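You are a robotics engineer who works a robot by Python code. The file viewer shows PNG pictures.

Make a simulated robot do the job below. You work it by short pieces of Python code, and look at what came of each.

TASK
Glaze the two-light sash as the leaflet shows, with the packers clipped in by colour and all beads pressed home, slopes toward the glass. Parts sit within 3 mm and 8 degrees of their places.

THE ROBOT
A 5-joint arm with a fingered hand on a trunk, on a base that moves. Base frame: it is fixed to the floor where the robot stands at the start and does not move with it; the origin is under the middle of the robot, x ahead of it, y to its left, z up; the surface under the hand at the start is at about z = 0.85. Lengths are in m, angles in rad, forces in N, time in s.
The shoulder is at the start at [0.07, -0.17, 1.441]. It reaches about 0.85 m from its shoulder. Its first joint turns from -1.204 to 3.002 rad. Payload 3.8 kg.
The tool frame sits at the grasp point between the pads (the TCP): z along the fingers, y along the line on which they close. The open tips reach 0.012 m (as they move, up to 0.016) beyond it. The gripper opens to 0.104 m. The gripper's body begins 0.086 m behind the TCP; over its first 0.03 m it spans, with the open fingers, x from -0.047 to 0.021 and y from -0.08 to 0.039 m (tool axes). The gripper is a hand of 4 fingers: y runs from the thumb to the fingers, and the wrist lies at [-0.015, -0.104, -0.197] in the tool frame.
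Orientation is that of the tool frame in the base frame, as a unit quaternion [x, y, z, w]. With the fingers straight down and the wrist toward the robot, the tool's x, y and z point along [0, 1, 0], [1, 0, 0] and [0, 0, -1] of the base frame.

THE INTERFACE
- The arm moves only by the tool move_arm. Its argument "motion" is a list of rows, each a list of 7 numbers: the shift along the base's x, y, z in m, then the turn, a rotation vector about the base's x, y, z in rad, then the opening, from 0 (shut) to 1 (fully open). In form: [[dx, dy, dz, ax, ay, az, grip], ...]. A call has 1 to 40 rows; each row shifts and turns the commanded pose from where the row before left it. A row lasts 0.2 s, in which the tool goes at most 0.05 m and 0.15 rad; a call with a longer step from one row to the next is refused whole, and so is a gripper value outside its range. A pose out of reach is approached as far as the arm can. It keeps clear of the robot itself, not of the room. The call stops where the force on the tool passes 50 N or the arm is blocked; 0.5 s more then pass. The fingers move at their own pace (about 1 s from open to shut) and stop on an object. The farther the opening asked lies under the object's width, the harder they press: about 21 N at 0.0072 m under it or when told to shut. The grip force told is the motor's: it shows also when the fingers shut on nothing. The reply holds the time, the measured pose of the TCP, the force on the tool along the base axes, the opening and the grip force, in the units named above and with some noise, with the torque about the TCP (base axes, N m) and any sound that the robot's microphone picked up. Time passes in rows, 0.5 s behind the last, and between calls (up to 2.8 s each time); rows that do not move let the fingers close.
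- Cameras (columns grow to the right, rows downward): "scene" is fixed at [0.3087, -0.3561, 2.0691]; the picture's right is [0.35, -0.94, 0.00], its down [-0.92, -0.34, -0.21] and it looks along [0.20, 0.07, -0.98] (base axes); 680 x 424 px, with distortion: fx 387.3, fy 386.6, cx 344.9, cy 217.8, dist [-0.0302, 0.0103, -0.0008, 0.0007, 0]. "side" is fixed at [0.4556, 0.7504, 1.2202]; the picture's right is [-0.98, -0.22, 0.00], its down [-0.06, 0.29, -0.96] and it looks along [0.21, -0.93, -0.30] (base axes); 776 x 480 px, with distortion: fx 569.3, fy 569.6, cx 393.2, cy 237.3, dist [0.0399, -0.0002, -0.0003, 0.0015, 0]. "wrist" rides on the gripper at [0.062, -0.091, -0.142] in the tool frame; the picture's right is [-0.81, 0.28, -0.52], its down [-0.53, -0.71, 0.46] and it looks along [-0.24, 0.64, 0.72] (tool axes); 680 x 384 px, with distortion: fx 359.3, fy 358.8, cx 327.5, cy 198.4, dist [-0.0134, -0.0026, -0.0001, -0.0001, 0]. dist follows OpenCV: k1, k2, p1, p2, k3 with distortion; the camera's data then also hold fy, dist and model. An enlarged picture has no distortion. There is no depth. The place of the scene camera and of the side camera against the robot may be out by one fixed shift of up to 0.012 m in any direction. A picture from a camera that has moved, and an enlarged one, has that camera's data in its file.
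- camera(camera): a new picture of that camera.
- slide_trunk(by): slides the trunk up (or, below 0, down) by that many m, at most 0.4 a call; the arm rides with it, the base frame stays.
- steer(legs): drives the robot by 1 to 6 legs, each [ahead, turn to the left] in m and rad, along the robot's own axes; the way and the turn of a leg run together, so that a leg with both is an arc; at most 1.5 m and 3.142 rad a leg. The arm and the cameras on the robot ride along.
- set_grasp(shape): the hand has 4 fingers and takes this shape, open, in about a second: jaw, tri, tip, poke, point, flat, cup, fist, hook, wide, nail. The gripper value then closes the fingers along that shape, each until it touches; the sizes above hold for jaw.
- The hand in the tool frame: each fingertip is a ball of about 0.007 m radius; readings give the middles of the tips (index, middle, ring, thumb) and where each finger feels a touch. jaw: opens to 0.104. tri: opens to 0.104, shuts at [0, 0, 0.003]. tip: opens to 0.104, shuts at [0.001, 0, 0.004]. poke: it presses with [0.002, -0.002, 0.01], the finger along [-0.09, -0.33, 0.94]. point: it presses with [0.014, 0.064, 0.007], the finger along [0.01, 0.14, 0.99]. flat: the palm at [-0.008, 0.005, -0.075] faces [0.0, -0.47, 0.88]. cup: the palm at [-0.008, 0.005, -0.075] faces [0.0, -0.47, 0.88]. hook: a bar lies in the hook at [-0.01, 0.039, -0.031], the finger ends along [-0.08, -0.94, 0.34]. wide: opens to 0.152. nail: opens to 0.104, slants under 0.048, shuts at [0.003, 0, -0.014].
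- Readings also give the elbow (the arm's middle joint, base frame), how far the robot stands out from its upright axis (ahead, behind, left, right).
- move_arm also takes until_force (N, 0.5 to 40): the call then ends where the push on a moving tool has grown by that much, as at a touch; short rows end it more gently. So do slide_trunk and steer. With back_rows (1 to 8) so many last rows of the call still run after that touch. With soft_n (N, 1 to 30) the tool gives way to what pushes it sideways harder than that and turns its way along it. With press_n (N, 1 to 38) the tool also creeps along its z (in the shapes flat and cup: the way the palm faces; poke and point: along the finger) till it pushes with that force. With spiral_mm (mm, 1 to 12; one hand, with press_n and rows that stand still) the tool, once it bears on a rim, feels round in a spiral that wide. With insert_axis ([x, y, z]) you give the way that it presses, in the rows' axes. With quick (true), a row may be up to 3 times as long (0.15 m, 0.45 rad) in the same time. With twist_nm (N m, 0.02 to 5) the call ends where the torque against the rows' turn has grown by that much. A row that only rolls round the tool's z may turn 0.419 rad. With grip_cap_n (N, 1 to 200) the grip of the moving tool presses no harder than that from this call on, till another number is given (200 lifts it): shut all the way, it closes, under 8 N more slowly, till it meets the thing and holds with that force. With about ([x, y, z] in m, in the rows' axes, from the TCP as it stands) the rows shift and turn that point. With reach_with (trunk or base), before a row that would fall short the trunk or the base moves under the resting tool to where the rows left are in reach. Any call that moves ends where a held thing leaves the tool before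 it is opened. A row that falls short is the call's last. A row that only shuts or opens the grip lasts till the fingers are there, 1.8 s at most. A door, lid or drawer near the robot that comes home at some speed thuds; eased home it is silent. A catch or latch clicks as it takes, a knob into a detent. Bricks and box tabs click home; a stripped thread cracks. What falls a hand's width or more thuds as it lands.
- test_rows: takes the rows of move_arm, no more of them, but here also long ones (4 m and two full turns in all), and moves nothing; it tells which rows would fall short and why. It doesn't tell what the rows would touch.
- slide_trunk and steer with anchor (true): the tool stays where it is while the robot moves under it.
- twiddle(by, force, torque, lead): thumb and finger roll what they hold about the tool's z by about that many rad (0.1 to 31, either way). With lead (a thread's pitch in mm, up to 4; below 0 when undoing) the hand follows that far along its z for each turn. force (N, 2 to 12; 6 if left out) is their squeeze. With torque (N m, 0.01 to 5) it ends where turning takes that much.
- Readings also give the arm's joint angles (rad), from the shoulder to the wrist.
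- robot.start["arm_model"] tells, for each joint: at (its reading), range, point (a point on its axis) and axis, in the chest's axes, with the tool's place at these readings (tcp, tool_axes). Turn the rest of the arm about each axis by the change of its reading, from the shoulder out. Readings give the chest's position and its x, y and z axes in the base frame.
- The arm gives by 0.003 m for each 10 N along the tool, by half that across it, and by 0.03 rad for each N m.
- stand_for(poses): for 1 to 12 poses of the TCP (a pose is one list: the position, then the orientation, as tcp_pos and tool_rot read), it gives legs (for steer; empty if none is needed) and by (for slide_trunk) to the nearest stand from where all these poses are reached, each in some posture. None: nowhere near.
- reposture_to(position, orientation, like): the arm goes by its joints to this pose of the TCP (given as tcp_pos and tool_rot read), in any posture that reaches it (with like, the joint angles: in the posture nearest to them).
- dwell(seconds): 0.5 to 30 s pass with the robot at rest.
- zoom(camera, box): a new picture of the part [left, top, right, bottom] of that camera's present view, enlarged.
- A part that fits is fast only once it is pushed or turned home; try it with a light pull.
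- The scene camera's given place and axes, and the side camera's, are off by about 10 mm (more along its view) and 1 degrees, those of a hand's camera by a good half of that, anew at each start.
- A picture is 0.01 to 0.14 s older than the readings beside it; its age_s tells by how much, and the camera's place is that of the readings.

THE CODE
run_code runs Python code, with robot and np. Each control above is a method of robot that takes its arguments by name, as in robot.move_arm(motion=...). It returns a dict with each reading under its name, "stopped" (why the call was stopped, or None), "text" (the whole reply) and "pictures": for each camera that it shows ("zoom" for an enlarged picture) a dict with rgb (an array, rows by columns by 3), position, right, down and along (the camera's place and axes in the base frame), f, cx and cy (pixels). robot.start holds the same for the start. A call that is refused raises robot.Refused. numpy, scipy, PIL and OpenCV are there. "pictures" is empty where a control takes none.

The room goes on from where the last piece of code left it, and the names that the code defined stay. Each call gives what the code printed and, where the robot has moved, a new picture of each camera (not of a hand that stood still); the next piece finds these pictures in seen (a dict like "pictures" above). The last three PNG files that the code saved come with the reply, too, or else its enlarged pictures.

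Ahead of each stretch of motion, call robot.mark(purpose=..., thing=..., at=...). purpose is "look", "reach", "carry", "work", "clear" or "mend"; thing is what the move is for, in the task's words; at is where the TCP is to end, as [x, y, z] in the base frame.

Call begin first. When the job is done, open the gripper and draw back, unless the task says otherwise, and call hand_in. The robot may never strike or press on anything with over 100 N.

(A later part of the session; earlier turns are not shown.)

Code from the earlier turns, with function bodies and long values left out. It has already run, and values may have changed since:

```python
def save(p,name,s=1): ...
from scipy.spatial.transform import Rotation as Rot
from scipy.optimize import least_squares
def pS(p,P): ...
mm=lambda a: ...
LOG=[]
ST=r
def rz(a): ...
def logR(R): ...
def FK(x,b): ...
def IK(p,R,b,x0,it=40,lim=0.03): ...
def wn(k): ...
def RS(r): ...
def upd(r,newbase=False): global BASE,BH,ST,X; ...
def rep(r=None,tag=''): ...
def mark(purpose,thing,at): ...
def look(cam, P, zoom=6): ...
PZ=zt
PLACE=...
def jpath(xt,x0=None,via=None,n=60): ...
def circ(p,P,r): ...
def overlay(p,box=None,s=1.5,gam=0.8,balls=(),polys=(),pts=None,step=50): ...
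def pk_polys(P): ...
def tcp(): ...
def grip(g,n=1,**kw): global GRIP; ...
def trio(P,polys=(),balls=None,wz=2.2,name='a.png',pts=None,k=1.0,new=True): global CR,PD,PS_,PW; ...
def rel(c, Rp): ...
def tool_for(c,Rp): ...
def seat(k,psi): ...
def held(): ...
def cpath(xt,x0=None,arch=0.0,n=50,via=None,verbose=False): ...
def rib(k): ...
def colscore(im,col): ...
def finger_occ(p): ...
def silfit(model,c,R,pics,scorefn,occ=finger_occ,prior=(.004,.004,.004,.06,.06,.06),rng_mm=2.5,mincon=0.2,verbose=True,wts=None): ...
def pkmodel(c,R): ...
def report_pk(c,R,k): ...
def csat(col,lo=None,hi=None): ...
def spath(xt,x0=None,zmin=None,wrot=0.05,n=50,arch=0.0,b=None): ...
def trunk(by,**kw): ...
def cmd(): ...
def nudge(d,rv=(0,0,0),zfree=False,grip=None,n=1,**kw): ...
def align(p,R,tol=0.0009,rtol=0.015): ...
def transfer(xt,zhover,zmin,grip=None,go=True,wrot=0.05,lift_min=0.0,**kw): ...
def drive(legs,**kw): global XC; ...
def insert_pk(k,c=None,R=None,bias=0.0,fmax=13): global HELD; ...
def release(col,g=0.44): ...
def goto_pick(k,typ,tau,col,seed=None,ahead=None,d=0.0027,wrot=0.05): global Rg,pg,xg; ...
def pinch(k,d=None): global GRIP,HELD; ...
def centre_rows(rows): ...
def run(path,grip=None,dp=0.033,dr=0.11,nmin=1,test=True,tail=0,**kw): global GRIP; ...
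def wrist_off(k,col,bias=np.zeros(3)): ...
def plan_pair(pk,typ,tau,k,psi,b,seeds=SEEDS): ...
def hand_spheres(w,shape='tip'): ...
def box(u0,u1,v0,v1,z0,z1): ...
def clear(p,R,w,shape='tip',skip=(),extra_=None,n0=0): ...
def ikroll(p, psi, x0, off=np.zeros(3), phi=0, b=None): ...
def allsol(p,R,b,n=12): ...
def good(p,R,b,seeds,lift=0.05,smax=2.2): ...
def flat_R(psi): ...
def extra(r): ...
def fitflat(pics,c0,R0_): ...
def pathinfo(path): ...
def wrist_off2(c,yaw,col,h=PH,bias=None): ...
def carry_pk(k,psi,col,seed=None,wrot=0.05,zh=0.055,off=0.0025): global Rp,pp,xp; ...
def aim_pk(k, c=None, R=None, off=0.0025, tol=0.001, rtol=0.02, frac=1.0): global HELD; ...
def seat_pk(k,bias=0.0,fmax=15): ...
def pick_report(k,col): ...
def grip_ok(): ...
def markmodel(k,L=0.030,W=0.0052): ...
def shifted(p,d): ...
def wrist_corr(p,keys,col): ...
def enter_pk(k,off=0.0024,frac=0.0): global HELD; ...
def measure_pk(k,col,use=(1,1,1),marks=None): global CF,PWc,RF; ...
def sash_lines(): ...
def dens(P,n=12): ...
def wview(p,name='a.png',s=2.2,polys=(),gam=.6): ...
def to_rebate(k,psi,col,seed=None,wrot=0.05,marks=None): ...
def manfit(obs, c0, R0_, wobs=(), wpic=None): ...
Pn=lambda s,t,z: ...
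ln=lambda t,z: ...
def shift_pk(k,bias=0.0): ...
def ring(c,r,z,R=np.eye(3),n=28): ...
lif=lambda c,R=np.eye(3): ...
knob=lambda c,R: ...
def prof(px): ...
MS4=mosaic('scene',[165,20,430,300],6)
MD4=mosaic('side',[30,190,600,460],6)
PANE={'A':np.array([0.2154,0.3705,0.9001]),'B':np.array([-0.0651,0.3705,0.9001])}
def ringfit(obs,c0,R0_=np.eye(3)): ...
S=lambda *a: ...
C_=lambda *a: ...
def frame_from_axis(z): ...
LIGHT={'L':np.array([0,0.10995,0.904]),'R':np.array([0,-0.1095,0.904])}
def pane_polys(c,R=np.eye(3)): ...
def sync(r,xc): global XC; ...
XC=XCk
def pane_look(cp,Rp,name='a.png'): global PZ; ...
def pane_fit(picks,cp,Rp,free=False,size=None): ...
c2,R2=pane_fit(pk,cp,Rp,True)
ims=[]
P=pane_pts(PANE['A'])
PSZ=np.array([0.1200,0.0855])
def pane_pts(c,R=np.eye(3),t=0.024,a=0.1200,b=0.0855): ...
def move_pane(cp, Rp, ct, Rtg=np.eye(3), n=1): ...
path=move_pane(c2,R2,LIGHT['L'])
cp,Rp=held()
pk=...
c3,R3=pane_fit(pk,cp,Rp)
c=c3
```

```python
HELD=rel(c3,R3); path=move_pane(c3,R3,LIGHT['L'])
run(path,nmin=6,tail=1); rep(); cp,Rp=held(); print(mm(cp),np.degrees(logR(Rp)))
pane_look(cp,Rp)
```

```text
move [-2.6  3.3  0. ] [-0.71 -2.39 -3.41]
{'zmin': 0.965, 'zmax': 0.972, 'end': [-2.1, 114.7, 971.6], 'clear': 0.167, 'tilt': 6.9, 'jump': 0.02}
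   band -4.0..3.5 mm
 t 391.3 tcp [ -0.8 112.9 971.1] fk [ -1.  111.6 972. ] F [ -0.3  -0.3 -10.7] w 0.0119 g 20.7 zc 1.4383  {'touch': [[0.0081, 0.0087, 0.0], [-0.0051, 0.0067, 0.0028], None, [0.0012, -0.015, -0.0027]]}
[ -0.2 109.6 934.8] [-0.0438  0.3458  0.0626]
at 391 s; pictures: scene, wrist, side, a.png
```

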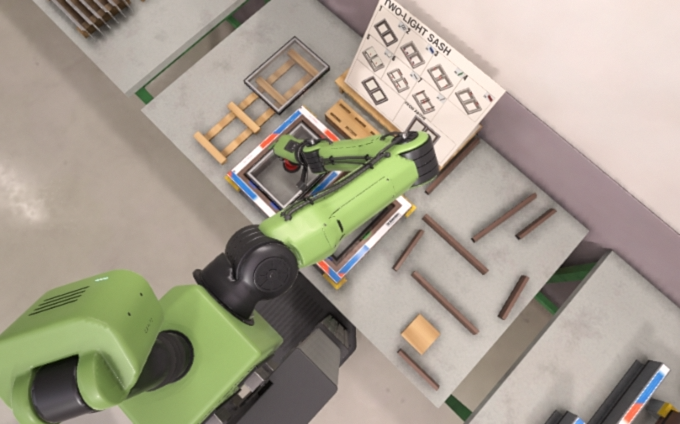

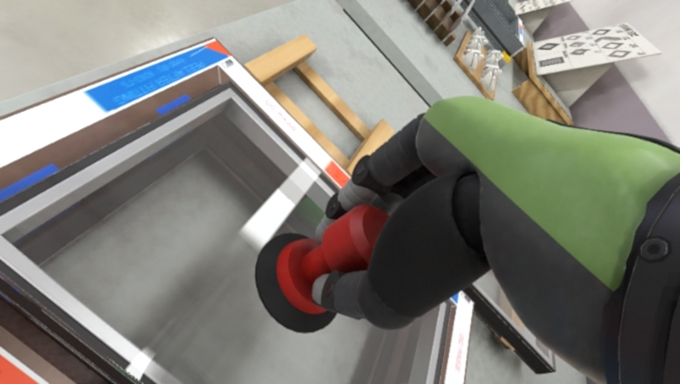

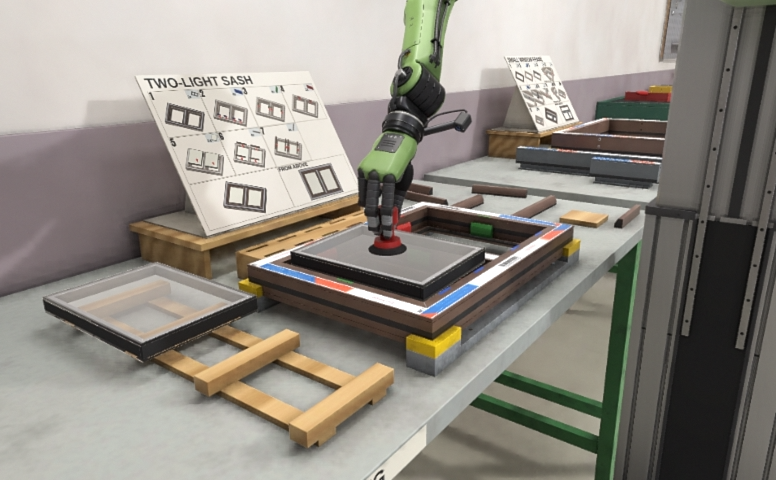

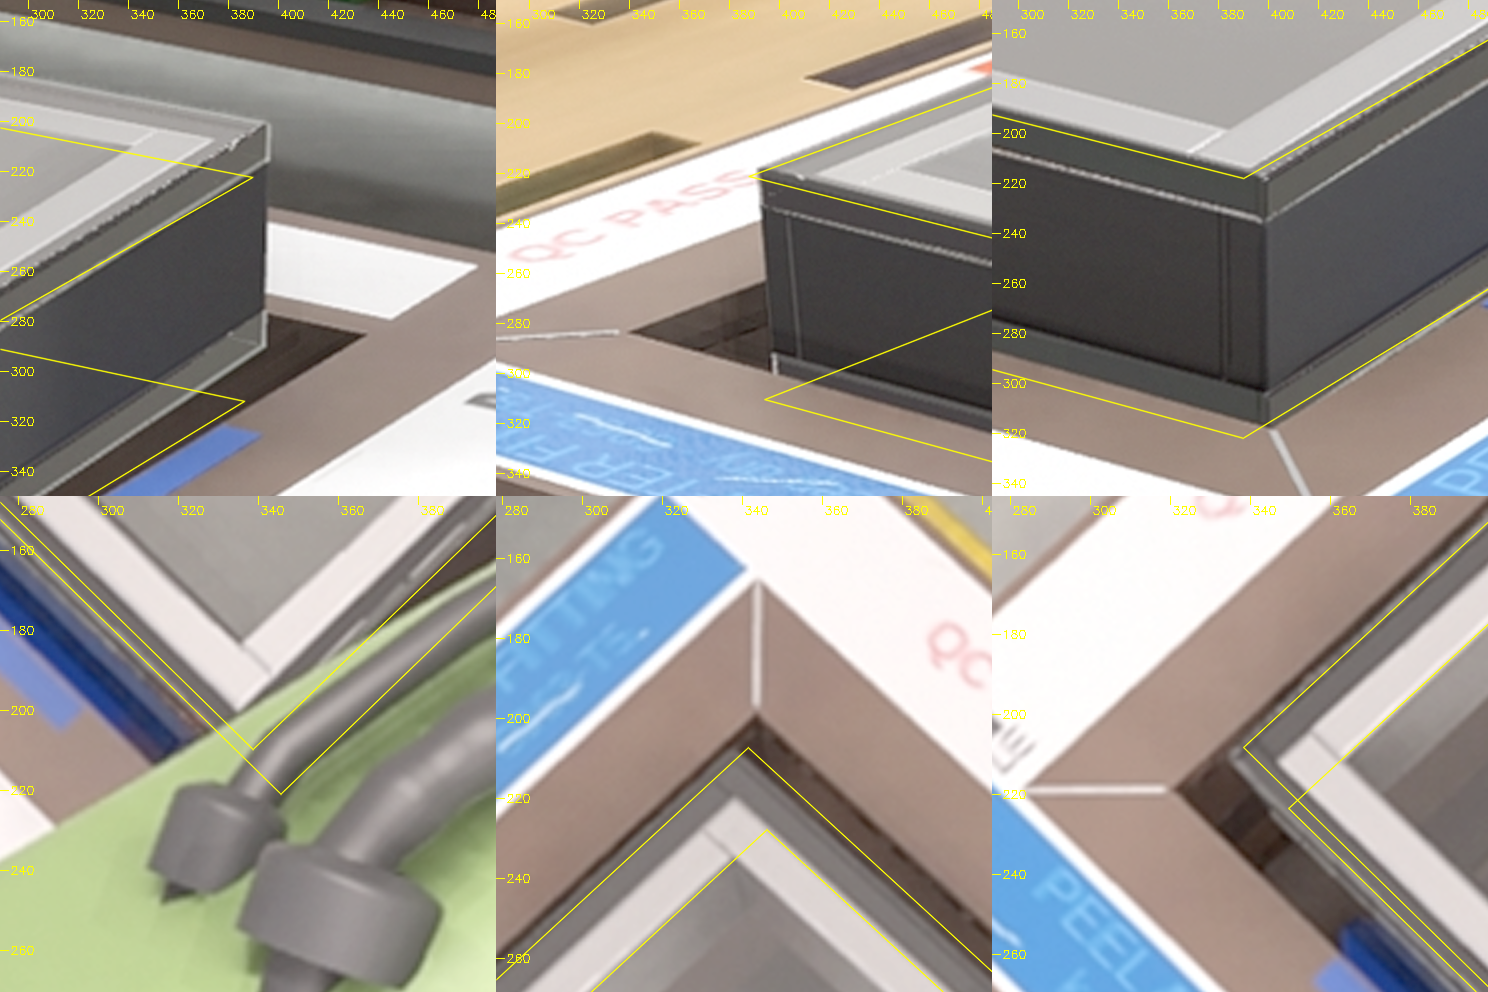

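```python
pk={('side',0,0):(270,124),('side',0,4):(266,346),('side',2,2):(757,168),('side',3,3):(1266,174),('side',3,7):(1267,425),('scene',2,2):(739,752),('scene',3,3):(1231,758)}
c3,R3=pane_fit(pk,cp,Rp); print(mm(pane_pts(c3,R3)[4:])); print(mm(pane_pts(c3,R3)[4:].mean(0)))
```

```text
res [-0.  -0.1 -0.1  0.   0.4 -0.  -0.1 -0.3  0.1  0.3 -0.3  0.   0.2 -0.2] pane [ -1.9 109.5 938.3] rot [-1.7   0.28  0.16] size [240. 171.]
[[-121.7   23.   917.5]
 [ 118.3   23.6  916.3]
 [ 117.8  194.6  911.2]
 [-122.2  193.9  912.4]]
[ -2.  108.8 914.3]
at 391 s; pictures: none, as the robot has not moved
```

```python
HELD=rel(c3,R3); Rtg=Rot.from_rotvec(np.radians([-0.7,0,0])).as_matrix()
path=move_pane(c3,R3,LIGHT['L']+[0,0.0004,0],Rtg); run(path,nmin=3); rep(); cp,Rp=held(); print(mm(cp),np.degrees(logR(Rp)))
r=trunk(0.899-cp[2],until_force=7); rep(); print(r['torque']); cp,Rp=held(); print(mm(cp),np.degrees(logR(Rp)))
pane_look(cp,Rp)
```

```text
move [1.7 0.3 0. ] [ 1.   -0.28 -0.16]
{'zmin': 0.968, 'zmax': 0.972, 'end': [-0.2, 115.4, 968.0], 'clear': 0.171, 'tilt': 7.9, 'jump': 0.006}
   band -3.5..4.5 mm
 t 392.9 tcp [  0.2 115.4 970.6] fk [ -0.1 113.6 970.7] F [-0.3 -0.  -9.4] w 0.0119 g 20.6 zc 1.4391  {'touch': [[0.0082, 0.0086, 0.0001], [-0.0045, 0.0061, 0.0013], None, [0.0018, -0.0153, -0.0032]]}
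[ -0.8 112.3 937.4] [-0.688   0.1092  0.1782]
 t 395.2 tcp [  0.8 112.3 953.8] fk [  1.  112.8 953.5] F [ 0.9  0.9 -9.1] w 0.0118 g 20.4 zc 1.4236 the force on the tool changed by as much as was asked; the commanded pose is now the measured one {'touch': [[0.0087, 0.0077, 0.0006], [-0.0063, 0.0064, 0.0016], None, [0.0014, -0.0162, -0.0031]]}
[0.06, 0.03, 0.01]
[  0.  110.4 920.4] [-0.6538  0.0002  0.1729]
at 395 s; pictures: scene, wrist, side, a.png
```

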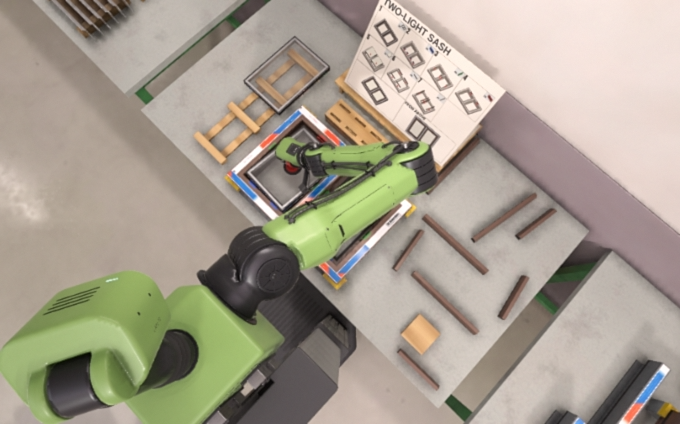

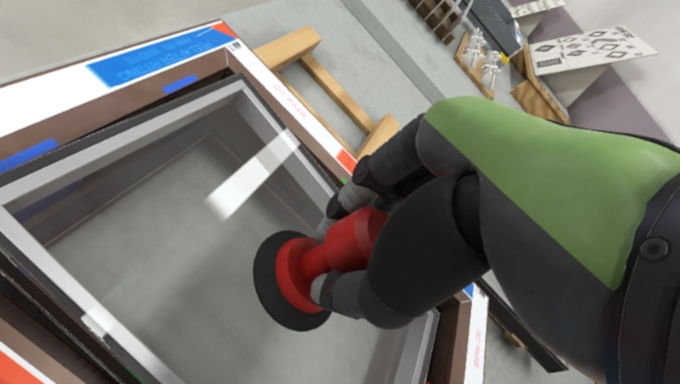

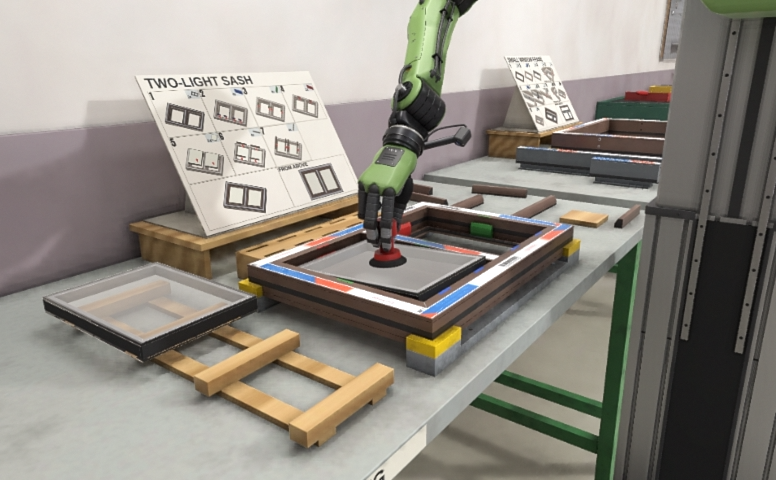

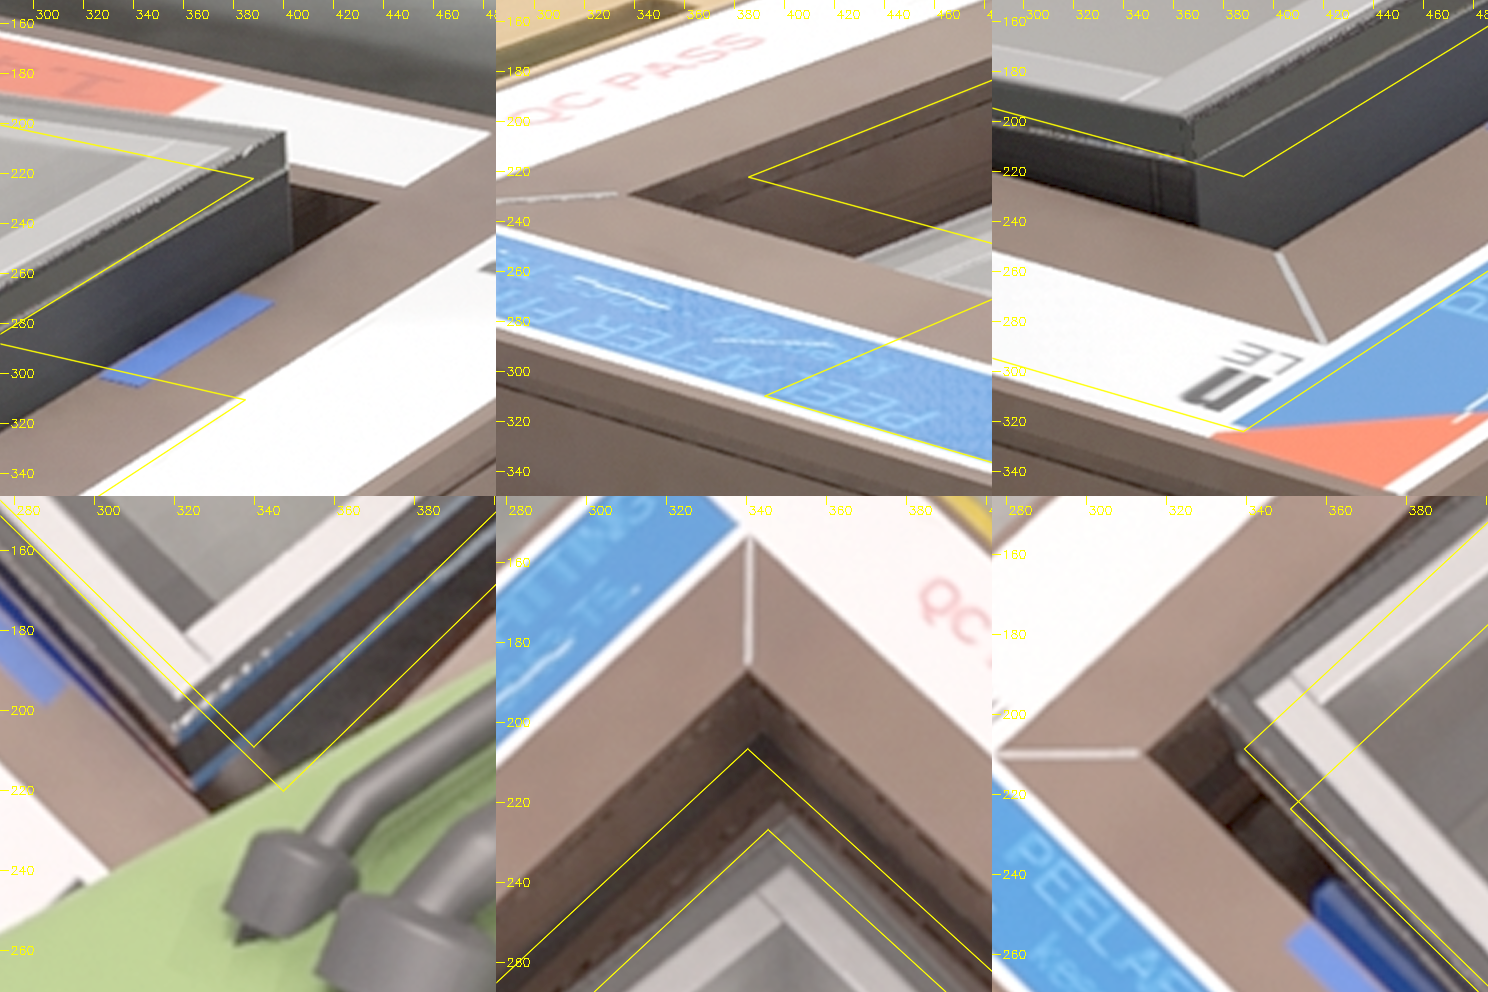

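```python
pk={('side',0,0):(286,132),('side',3,3):(1191,116),('scene',0,0):(170,737),('scene',2,2):(785,812),('scene',3,3):(1208,695)}
c3,R3=pane_fit(pk,cp,Rp); print(mm(pane_pts(c3,R3)))
def gaps(c,R):
    # gap of the pane's bottom edge to each packer's mid-plane, and that edge's height
    B=pane_pts(c,R)[4:]; out={}
    for k,(i,j) in {'b':(0,3),'r':(1,2),'+':(2,3),'-':(0,1)}.items():
        for n in PLACE:
            if np.sign(PLACE[n][1])!=np.sign(c[1]): continue
            kk=n[0] if n[0] in 'br' else ('+' if wn(n)[1]<0 else '-')
            if kk!=k: continue
            ax=1 if k in 'br' else 0; o=[]
            for s in(-1,1):
                t=(PLACE[n][ax]+s*0.0218-B[i,ax])/(B[j,ax]-B[i,ax]); P=B[i]+t*(B[j]-B[i]); o.append((round(float((P[:2]-PLACE[n])@wn(n))*1000,1),round(P[2]*1000)))
            out[n]=o
    return out
print(gaps(c3,R3))
pane_look(c3,R3)
trio(c3+[0,0,0.03],polys=lif(c3,R3),k=1.3,wz=1.6,name='b.png')
```

```text
res [ 0.2  0.   0.2  0.1  0.2 -0.1  0.1 -0.  -0.2 -0.2] pane [ -3.2 110.7 918.6] rot [-0.83  4.5  -2.52] size [240. 171.]
[[-126.4   30.7  929.4]
 [ 112.6   20.   910.6]
 [ 120.   190.8  907.9]
 [-119.   201.5  926.6]
 [-128.3   30.3  905.5]
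 [ 110.7   19.7  886.7]
 [ 118.2  190.5  883.9]
 [-120.9  201.2  902.7]]
{'b1': [(0.9, 904), (2.8, 903)], 'b2': [(-3.3, 905), (-1.4, 905)], 'r1': [(10.9, 886), (9.0, 885)], 'g1': [(3.2, 895), (5.2, 891)], 'g2': [(5.6, 897), (3.7, 894)]}
at 395 s; pictures: a.png, b.png
```

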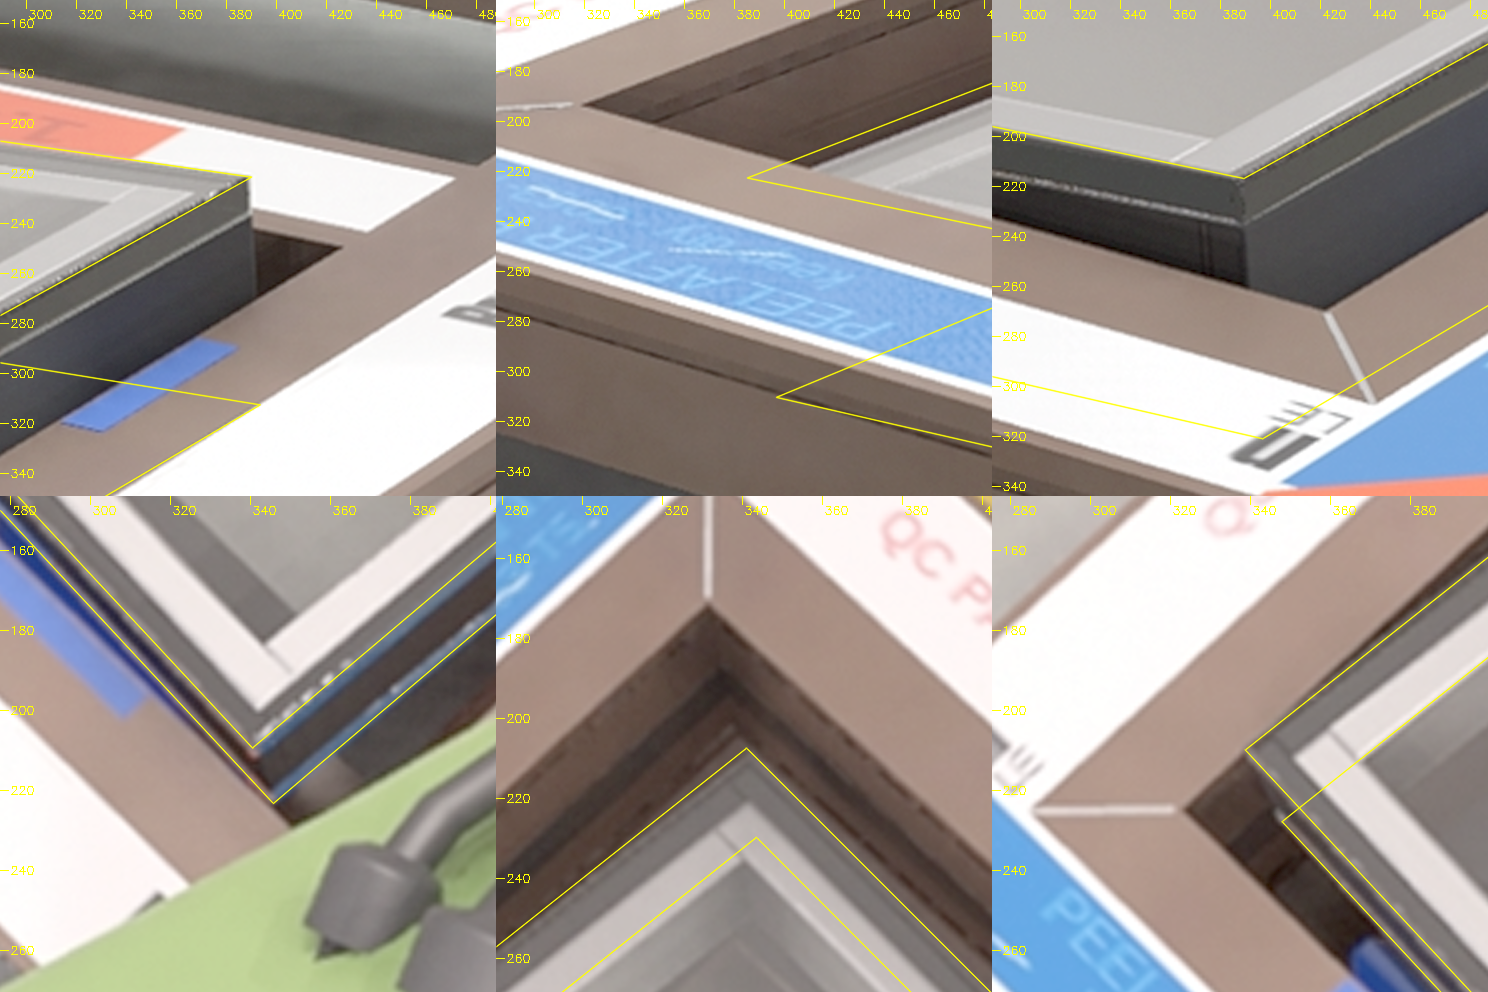

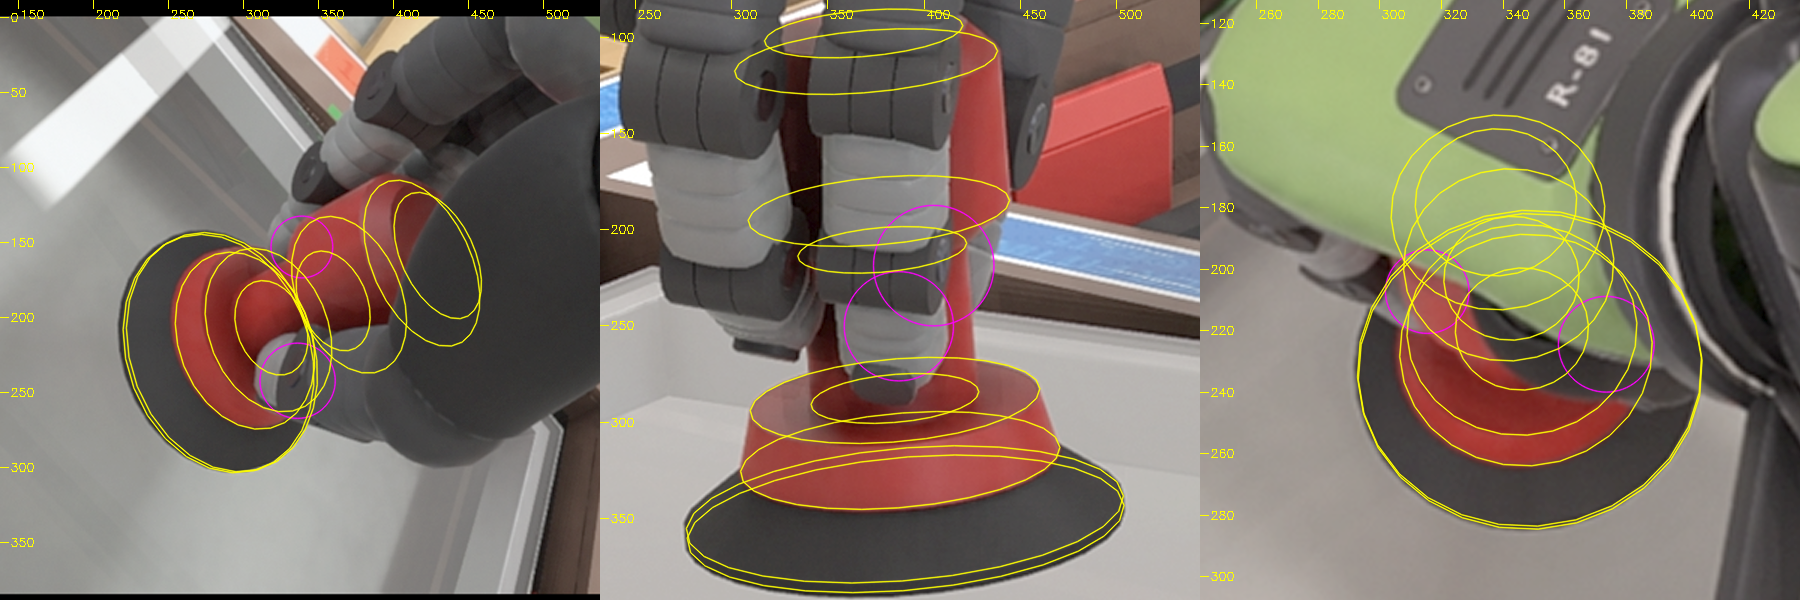

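```python
mark('mend','pane',LIGHT['L']+[0,0,0.04])
HELD=rel(c3,R3); Rtg=Rot.from_rotvec(np.radians([-0.5,3.3,0.3])).as_matrix()
path=move_pane(c3,R3,np.array([0.0008,0.1102,0]),Rtg); run(path,nmin=6,tail=1); rep(); cp,Rp=held(); print(mm(cp),np.degrees(logR(Rp)),ST['torque'])
pane_look(cp,Rp)
```

```text
move [ 3.2 -0.6  0. ] [ 0.42 -1.19  2.82]
{'zmin': 0.952, 'zmax': 0.954, 'end': [4.1, 112.2, 951.5], 'clear': 0.153, 'tilt': 8.8, 'jump': 0.007}
   band -4.5..4.0 mm
 t 396.7 tcp [  2.6 112.7 951.1] fk [  2.1 112.6 951.3] F [ 0.9 -0.5 -4.9] w 0.0119 g 21.1 zc 1.4217  {'touch': [[0.0071, 0.0078, 0.0027], [-0.0065, 0.0059, 0.001], None, [0.0012, -0.0156, -0.003]]}
[ -1.  110.8 916.1] [-0.6179  3.5134 -0.0267] [0.15, 0.07, -0.04]
at 397 s; pictures: scene, wrist, side, a.png
```

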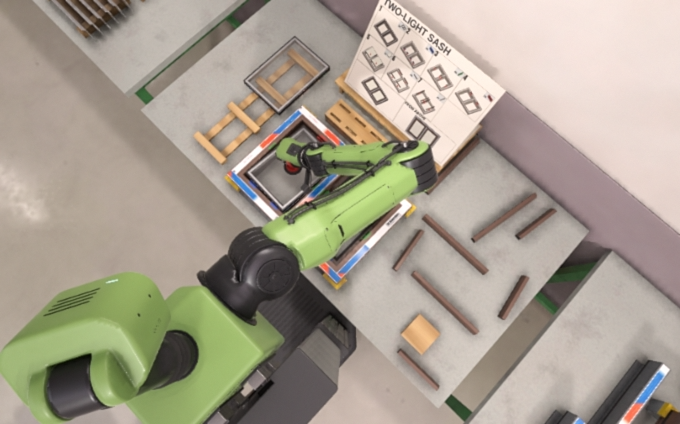

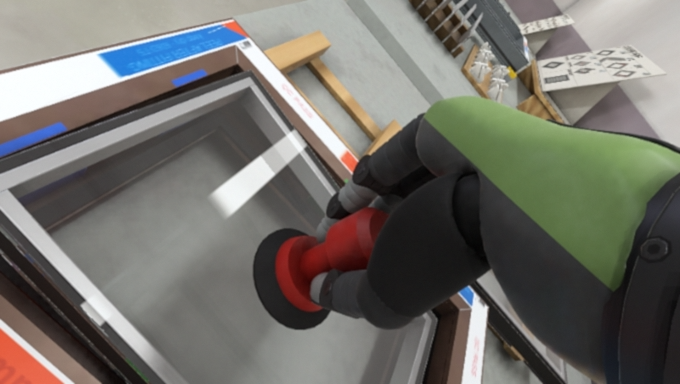

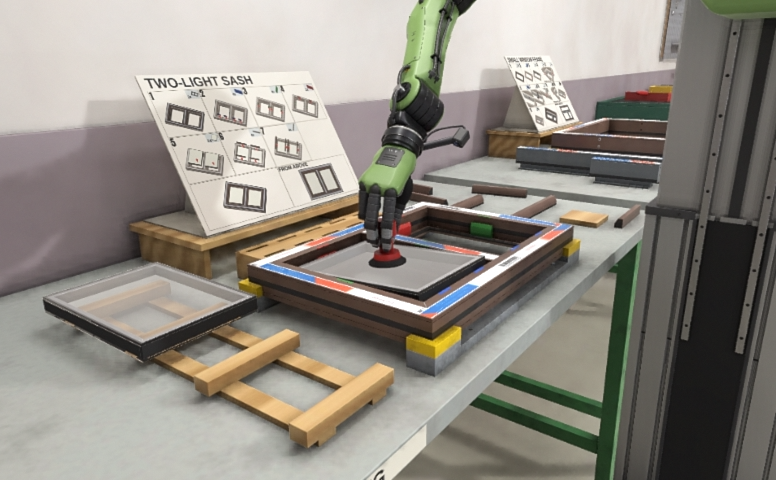

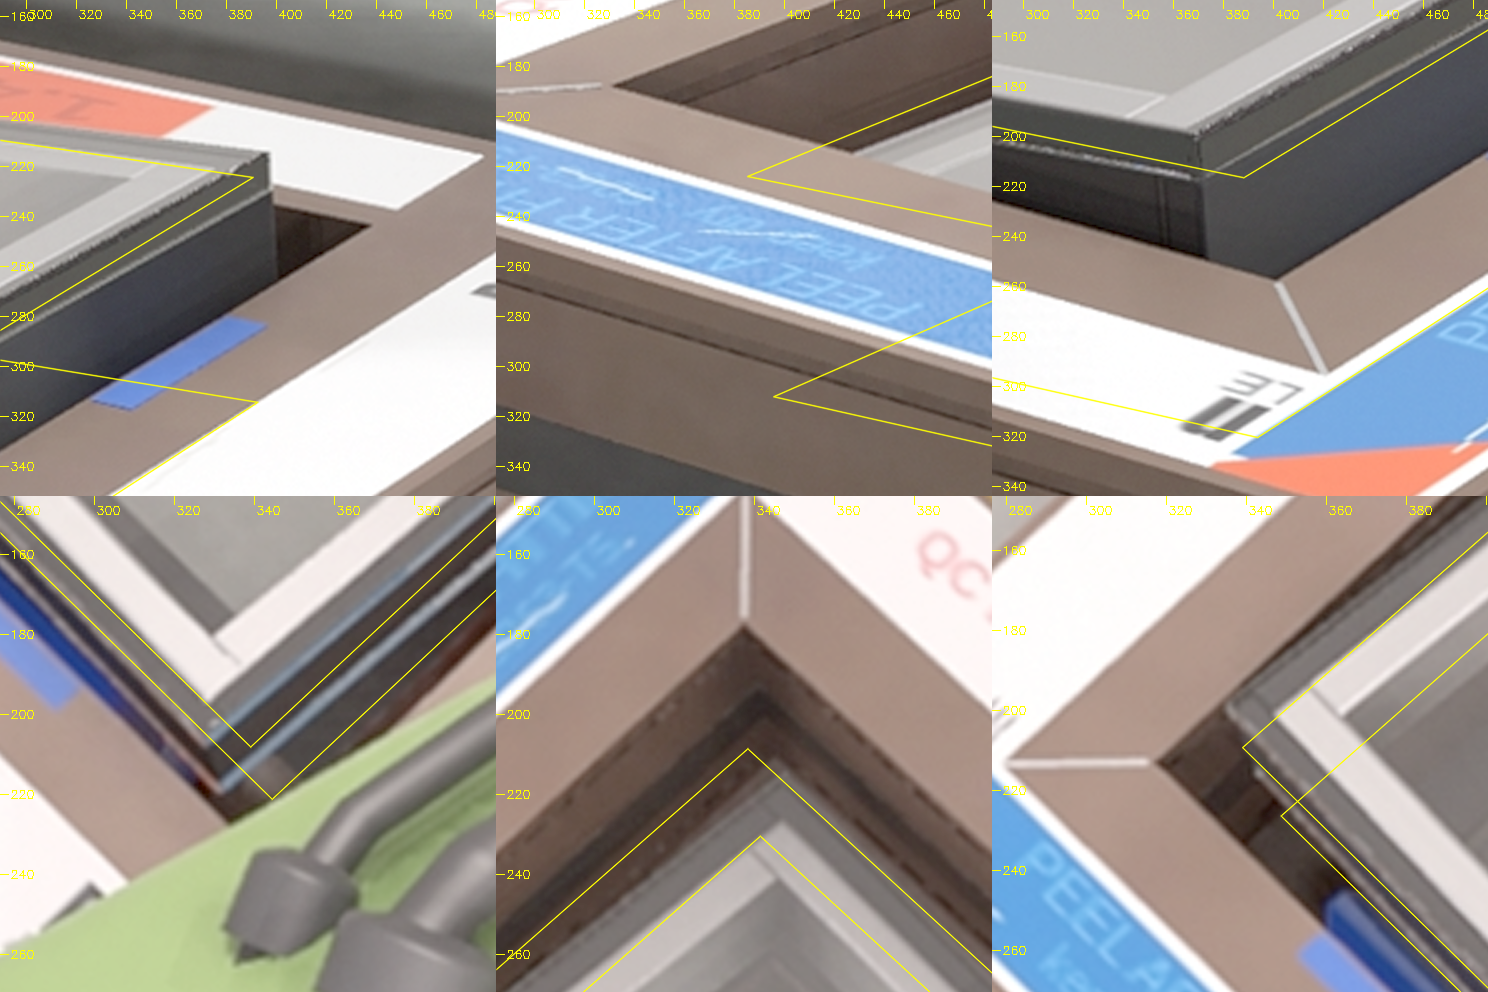

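```python
pk={('side',0,0):(268,152),('side',3,3):(1198,132),('scene',0,0):(200,745),('scene',2,2):(778,768),('scene',3,3):(1224,706)}
c3,R3=pane_fit(pk,cp,Rp); print(mm(pane_pts(c3,R3)[4:])); print(gaps(c3,R3)); print(mm(tcp()),mm(cmd()[0]))
Rtool=RS(ST); print('lifter axis in tool',Rtool.T@R3[:,2],'centre',mm(Rtool.T@(c3-tcp())),'tool axis',Rtool[:,2])
```

```text
res [ 0.5  0.2  0.3  0.   0.2 -0.6  0.1 -0.  -0.  -0.1] pane [ -2.4 110.4 917.7] rot [-0.33  5.   -2.  ] size [240. 171.]
[[-126.9   29.1  904.9]
 [ 112.    20.7  884. ]
 [ 117.9  191.6  882.7]
 [-121.   200.   903.6]]
{'b1': [(1.4, 904), (2.9, 904)], 'b2': [(-2.0, 905), (-0.5, 904)], 'r1': [(10.2, 883), (8.7, 883)], 'g1': [(3.4, 895), (5.0, 891)], 'g2': [(5.4, 896), (3.9, 892)]}
[  2.3 112.6 951.2] [  4.1 112.2 951.5]
lifter axis in tool [-0.1968  0.0764 -0.9775] centre [ 8.8 -4.1 32.5] tool axis [ 0.0864  0.1178 -0.9893]
at 397 s; pictures: none, as the robot has not moved
```

```python
HELD=rel(c3,R3)
pc,Rc=cmd(); xt=IK(pc+[0.0045,0,0],rz(np.radians(1.5))@Rc,BASE,XC)[0]; dz=FK(np.r_[xt[:5],XC[5]],BASE)[0][2]-pc[2]; print(dz)
trunk(0.004-dz); rep()
run(jpath(xt,XC,n=8),nmin=4,tail=1); rep(); cp,Rp=held(); print(mm(cp),np.degrees(logR(Rp)),ST['torque'])
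pane_look(cp,Rp)
```

```text
-0.0008543231726125811
 t 397.4 tcp [  3.3 112.7 955.2] fk [  2.8 112.2 955.2] F [-0.7  0.4 -8.6] w 0.0119 g 21.1 zc 1.4257  {'touch': [[0.0083, 0.0084, 0.0017], [-0.0062, 0.0055, 0.0023], None, [0.0012, -0.0147, -0.0033]]}
   band -4.0..3.5 mm
 t 398.6 tcp [  5.1 111.7 955.6] fk [  5.4 111.7 955.6] F [-4.5  0.6 -8.1] w 0.0115 g 21.0 zc 1.4276  {'touch': [[0.008, 0.0095, 0.0011], [-0.0059, 0.0067, 0.0006], None, [0.0013, -0.0145, -0.0019]]}
[  0.5 109.3 922.1] [-0.4412  5.1507 -0.3838] [0.02, 0.01, -0.08]
at 399 s; pictures: scene, wrist, side, a.png
```

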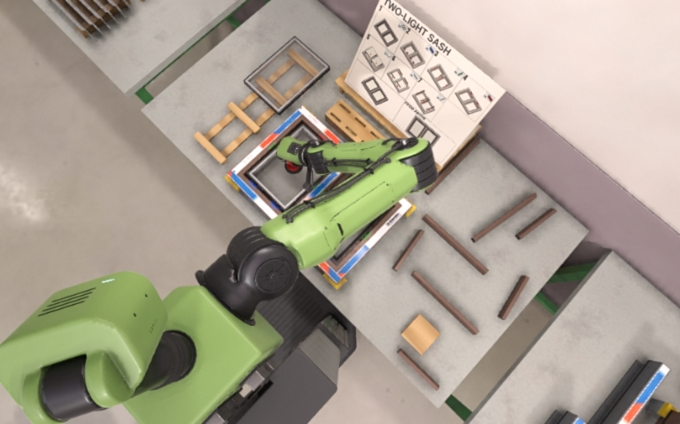

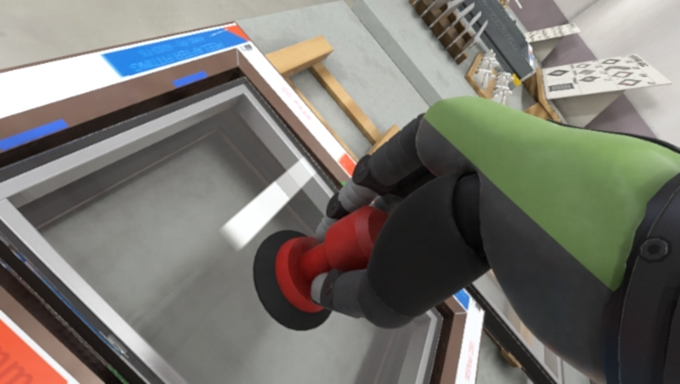

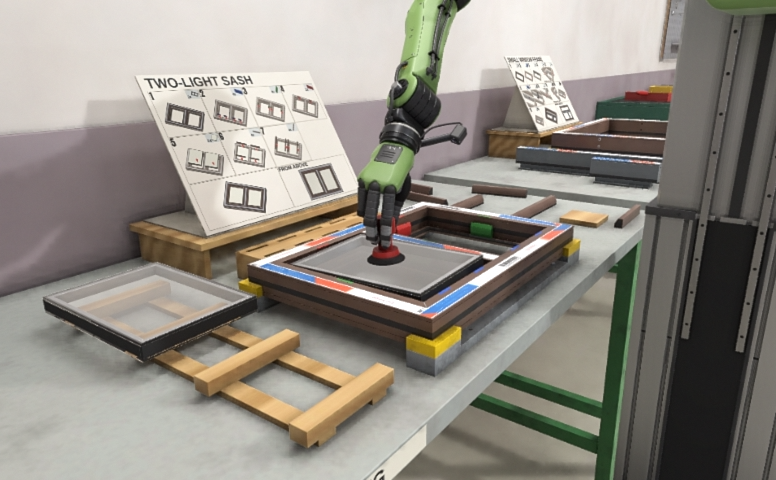

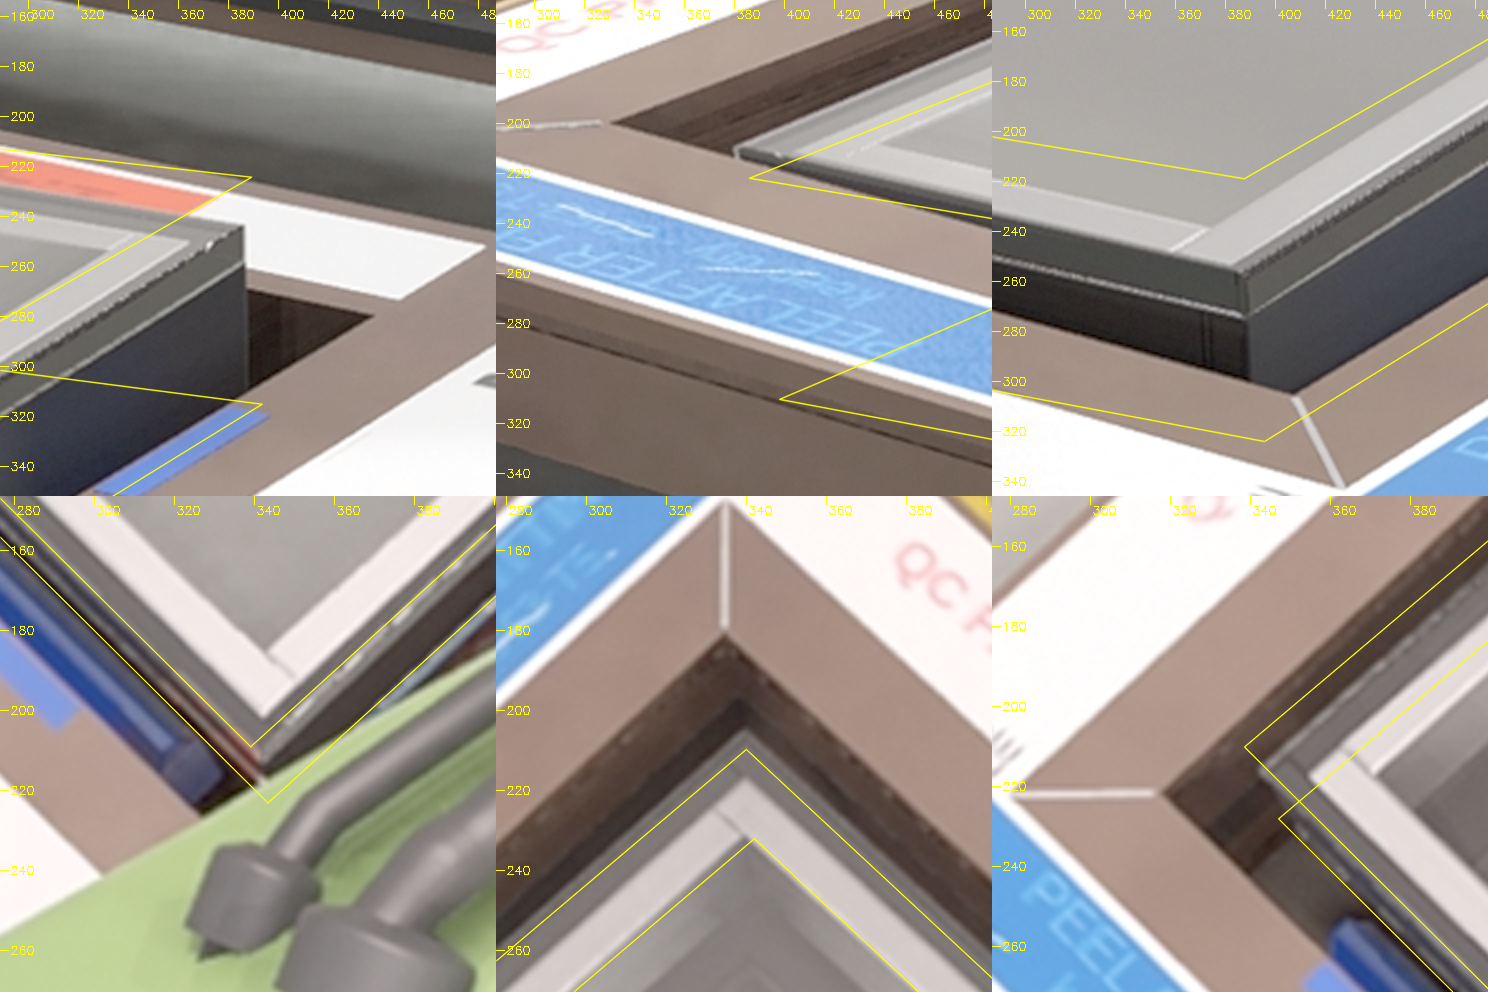

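```python
pk={('side',0,0):(244,227),('side',2,2):(735,148),('side',3,3):(1243,273),('scene',0,0):(260,765),('scene',2,2):(744,731),('scene',3,3):(1260,771)}
c3,R3=pane_fit(pk,cp,Rp); print(mm(pane_pts(c3,R3)[4:])); print(gaps(c3,R3)); print(mm(tcp()),mm(cmd()[0]))
```

```text
res [ 0.2  0.3  0.4 -0.1  0.3 -0.   0.1 -1.2 -0.1  0.2  0.1 -0. ] pane [  1.  109.5 920.9] rot [-1.43  2.25 -0.19] size [240. 171.]
[[-120.1   23.9  903.8]
 [ 119.7   23.   894.4]
 [ 120.2  193.9  890.1]
 [-119.6  194.8  899.5]]
{'b1': [(4.8, 901), (4.9, 900)], 'b2': [(4.5, 903), (4.6, 902)], 'r1': [(4.7, 893), (4.6, 892)], 'g1': [(5.5, 896), (5.7, 894)], 'g2': [(3.5, 900), (3.4, 898)]}
[  5.2 111.7 955.6] [  8.5 112.4 955.5]
at 399 s; pictures: none, as the robot has not moved
```

```python
HELD=rel(c3,R3); mark('carry','pane',LIGHT['L']+[0,0,0.033])
pc,Rc=cmd(); xt=IK(pc+[-0.003,0,0],Rc,BASE,XC)[0]; run(jpath(xt,XC,n=8)); rep()
cp,Rp=held(); r=trunk(0.896-cp[2],until_force=17); rep(); print(r['torque']); cp,Rp=held(); print(mm(cp),np.degrees(logR(Rp)))
pane_look(LIGHT['L'],np.eye(3))
```

```text
t 399.2 tcp [  4.6 111.5 955.7] fk [  3.9 111.8 956.3] F [-1.1  0.4 -9. ] w 0.0115 g 20.8 zc 1.4277  {'touch': [[0.0077, 0.009, 0.0008], [-0.0062, 0.0062, 0.0008], None, [0.0009, -0.0149, -0.0025]]}
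 t 401.3 tcp [  1.7 113.2 939. ] fk [  2.1 114.  939.5] F [-1.  -0.1 -6.2] w 0.0123 g 20.9 zc 1.4077 the force on the tool changed by as much as was asked; the commanded pose is now the measured one {'touch': [[0.0078, 0.0089, 0.0002], [-0.0059, 0.0057, 0.0019], None, [0.0007, -0.0145, -0.0008]]}
[0.02, -0.02, 0.0]
[ -2.3 111.3 904.5] [-1.5049  2.0906 -0.0907]
at 401 s; pictures: scene, wrist, side, a.png
```

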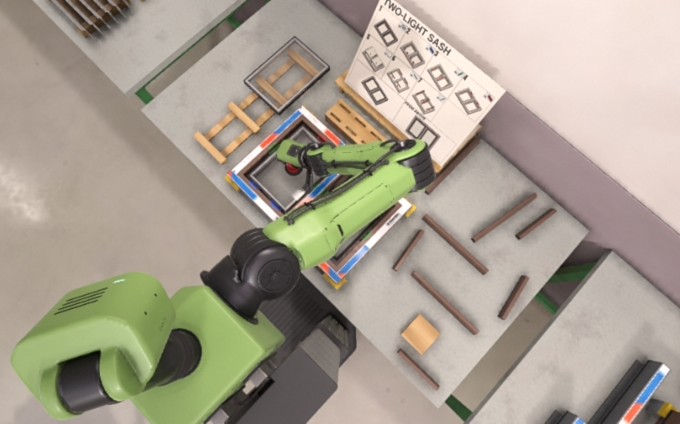

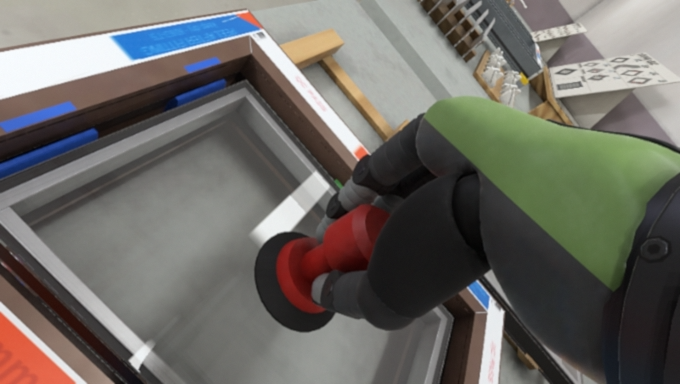

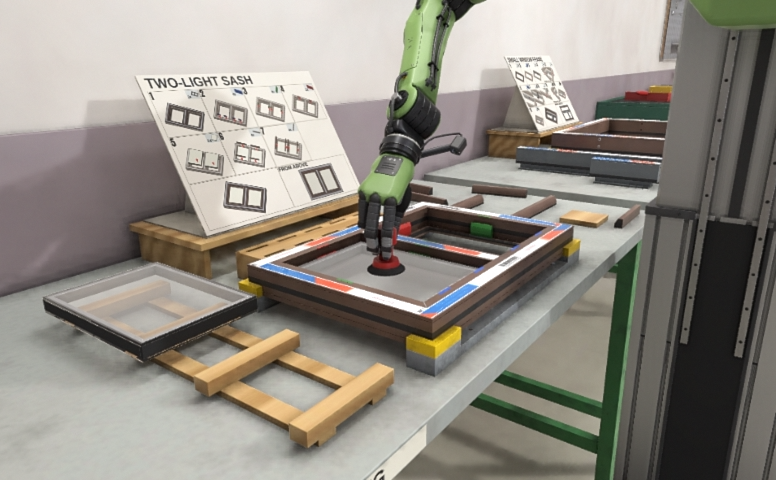

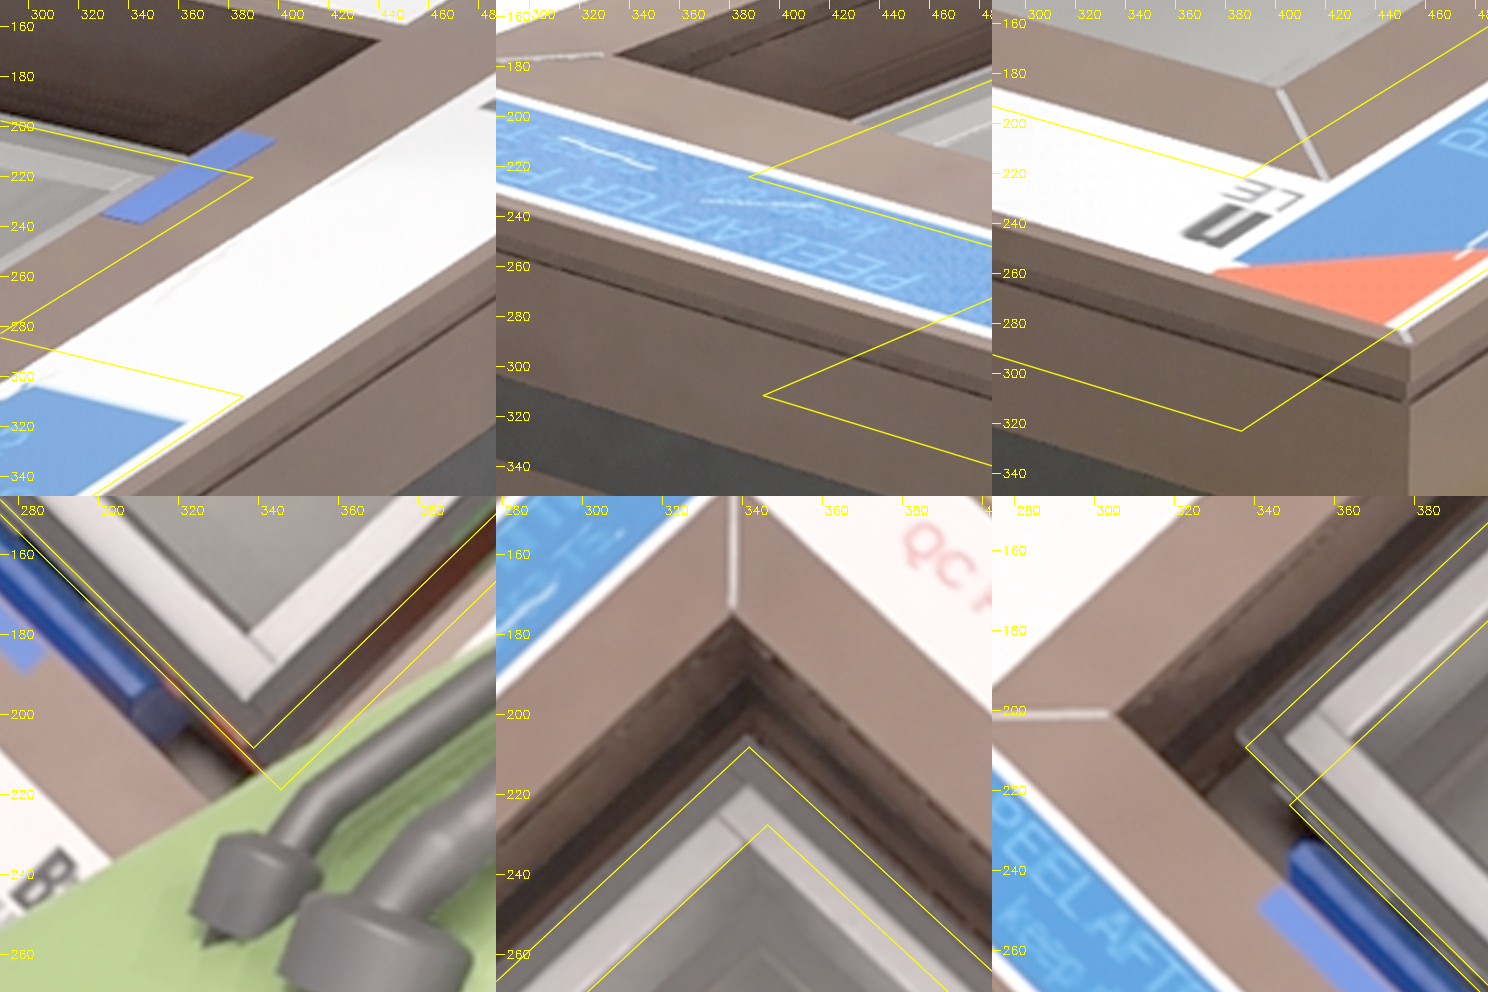

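```python
LOAD=np.zeros(3); mark('work','pane',tcp()-[0,0,0.002])
r=trunk(-0.010,until_force=30); rep(); print(r['torque'],r['fingertips'])
PD=look('side',LIGHT['L']+[0,0,0.01],5); save(overlay(PD,[170,40,610,420],2.4,polys=lif(LIGHT['L']),gam=.6),'a.png')
```

```text
t 402.6 tcp [  0.7 114.5 937.8] fk [  1.6 115.8 937.9] F [-0.1 -2.5 -5. ] w 0.013 g 21.0 zc 1.4035 the force on the tool changed by as much as was asked; the commanded pose is now the measured one {'touch': [[0.0073, 0.0087, 0.0009], [-0.006, 0.0043, 0.0012], None, [0.0008, -0.0148, 0.0003]]}
[0.0, 0.05, 0.03] [[0.008, 0.0113, 0.0043], [-0.0097, 0.0081, 0.0018], [-0.0251, -0.0045, -0.0655], [-0.0007, -0.0181, 0.0013]]
at 403 s; pictures: scene, wrist, side, a.png
```

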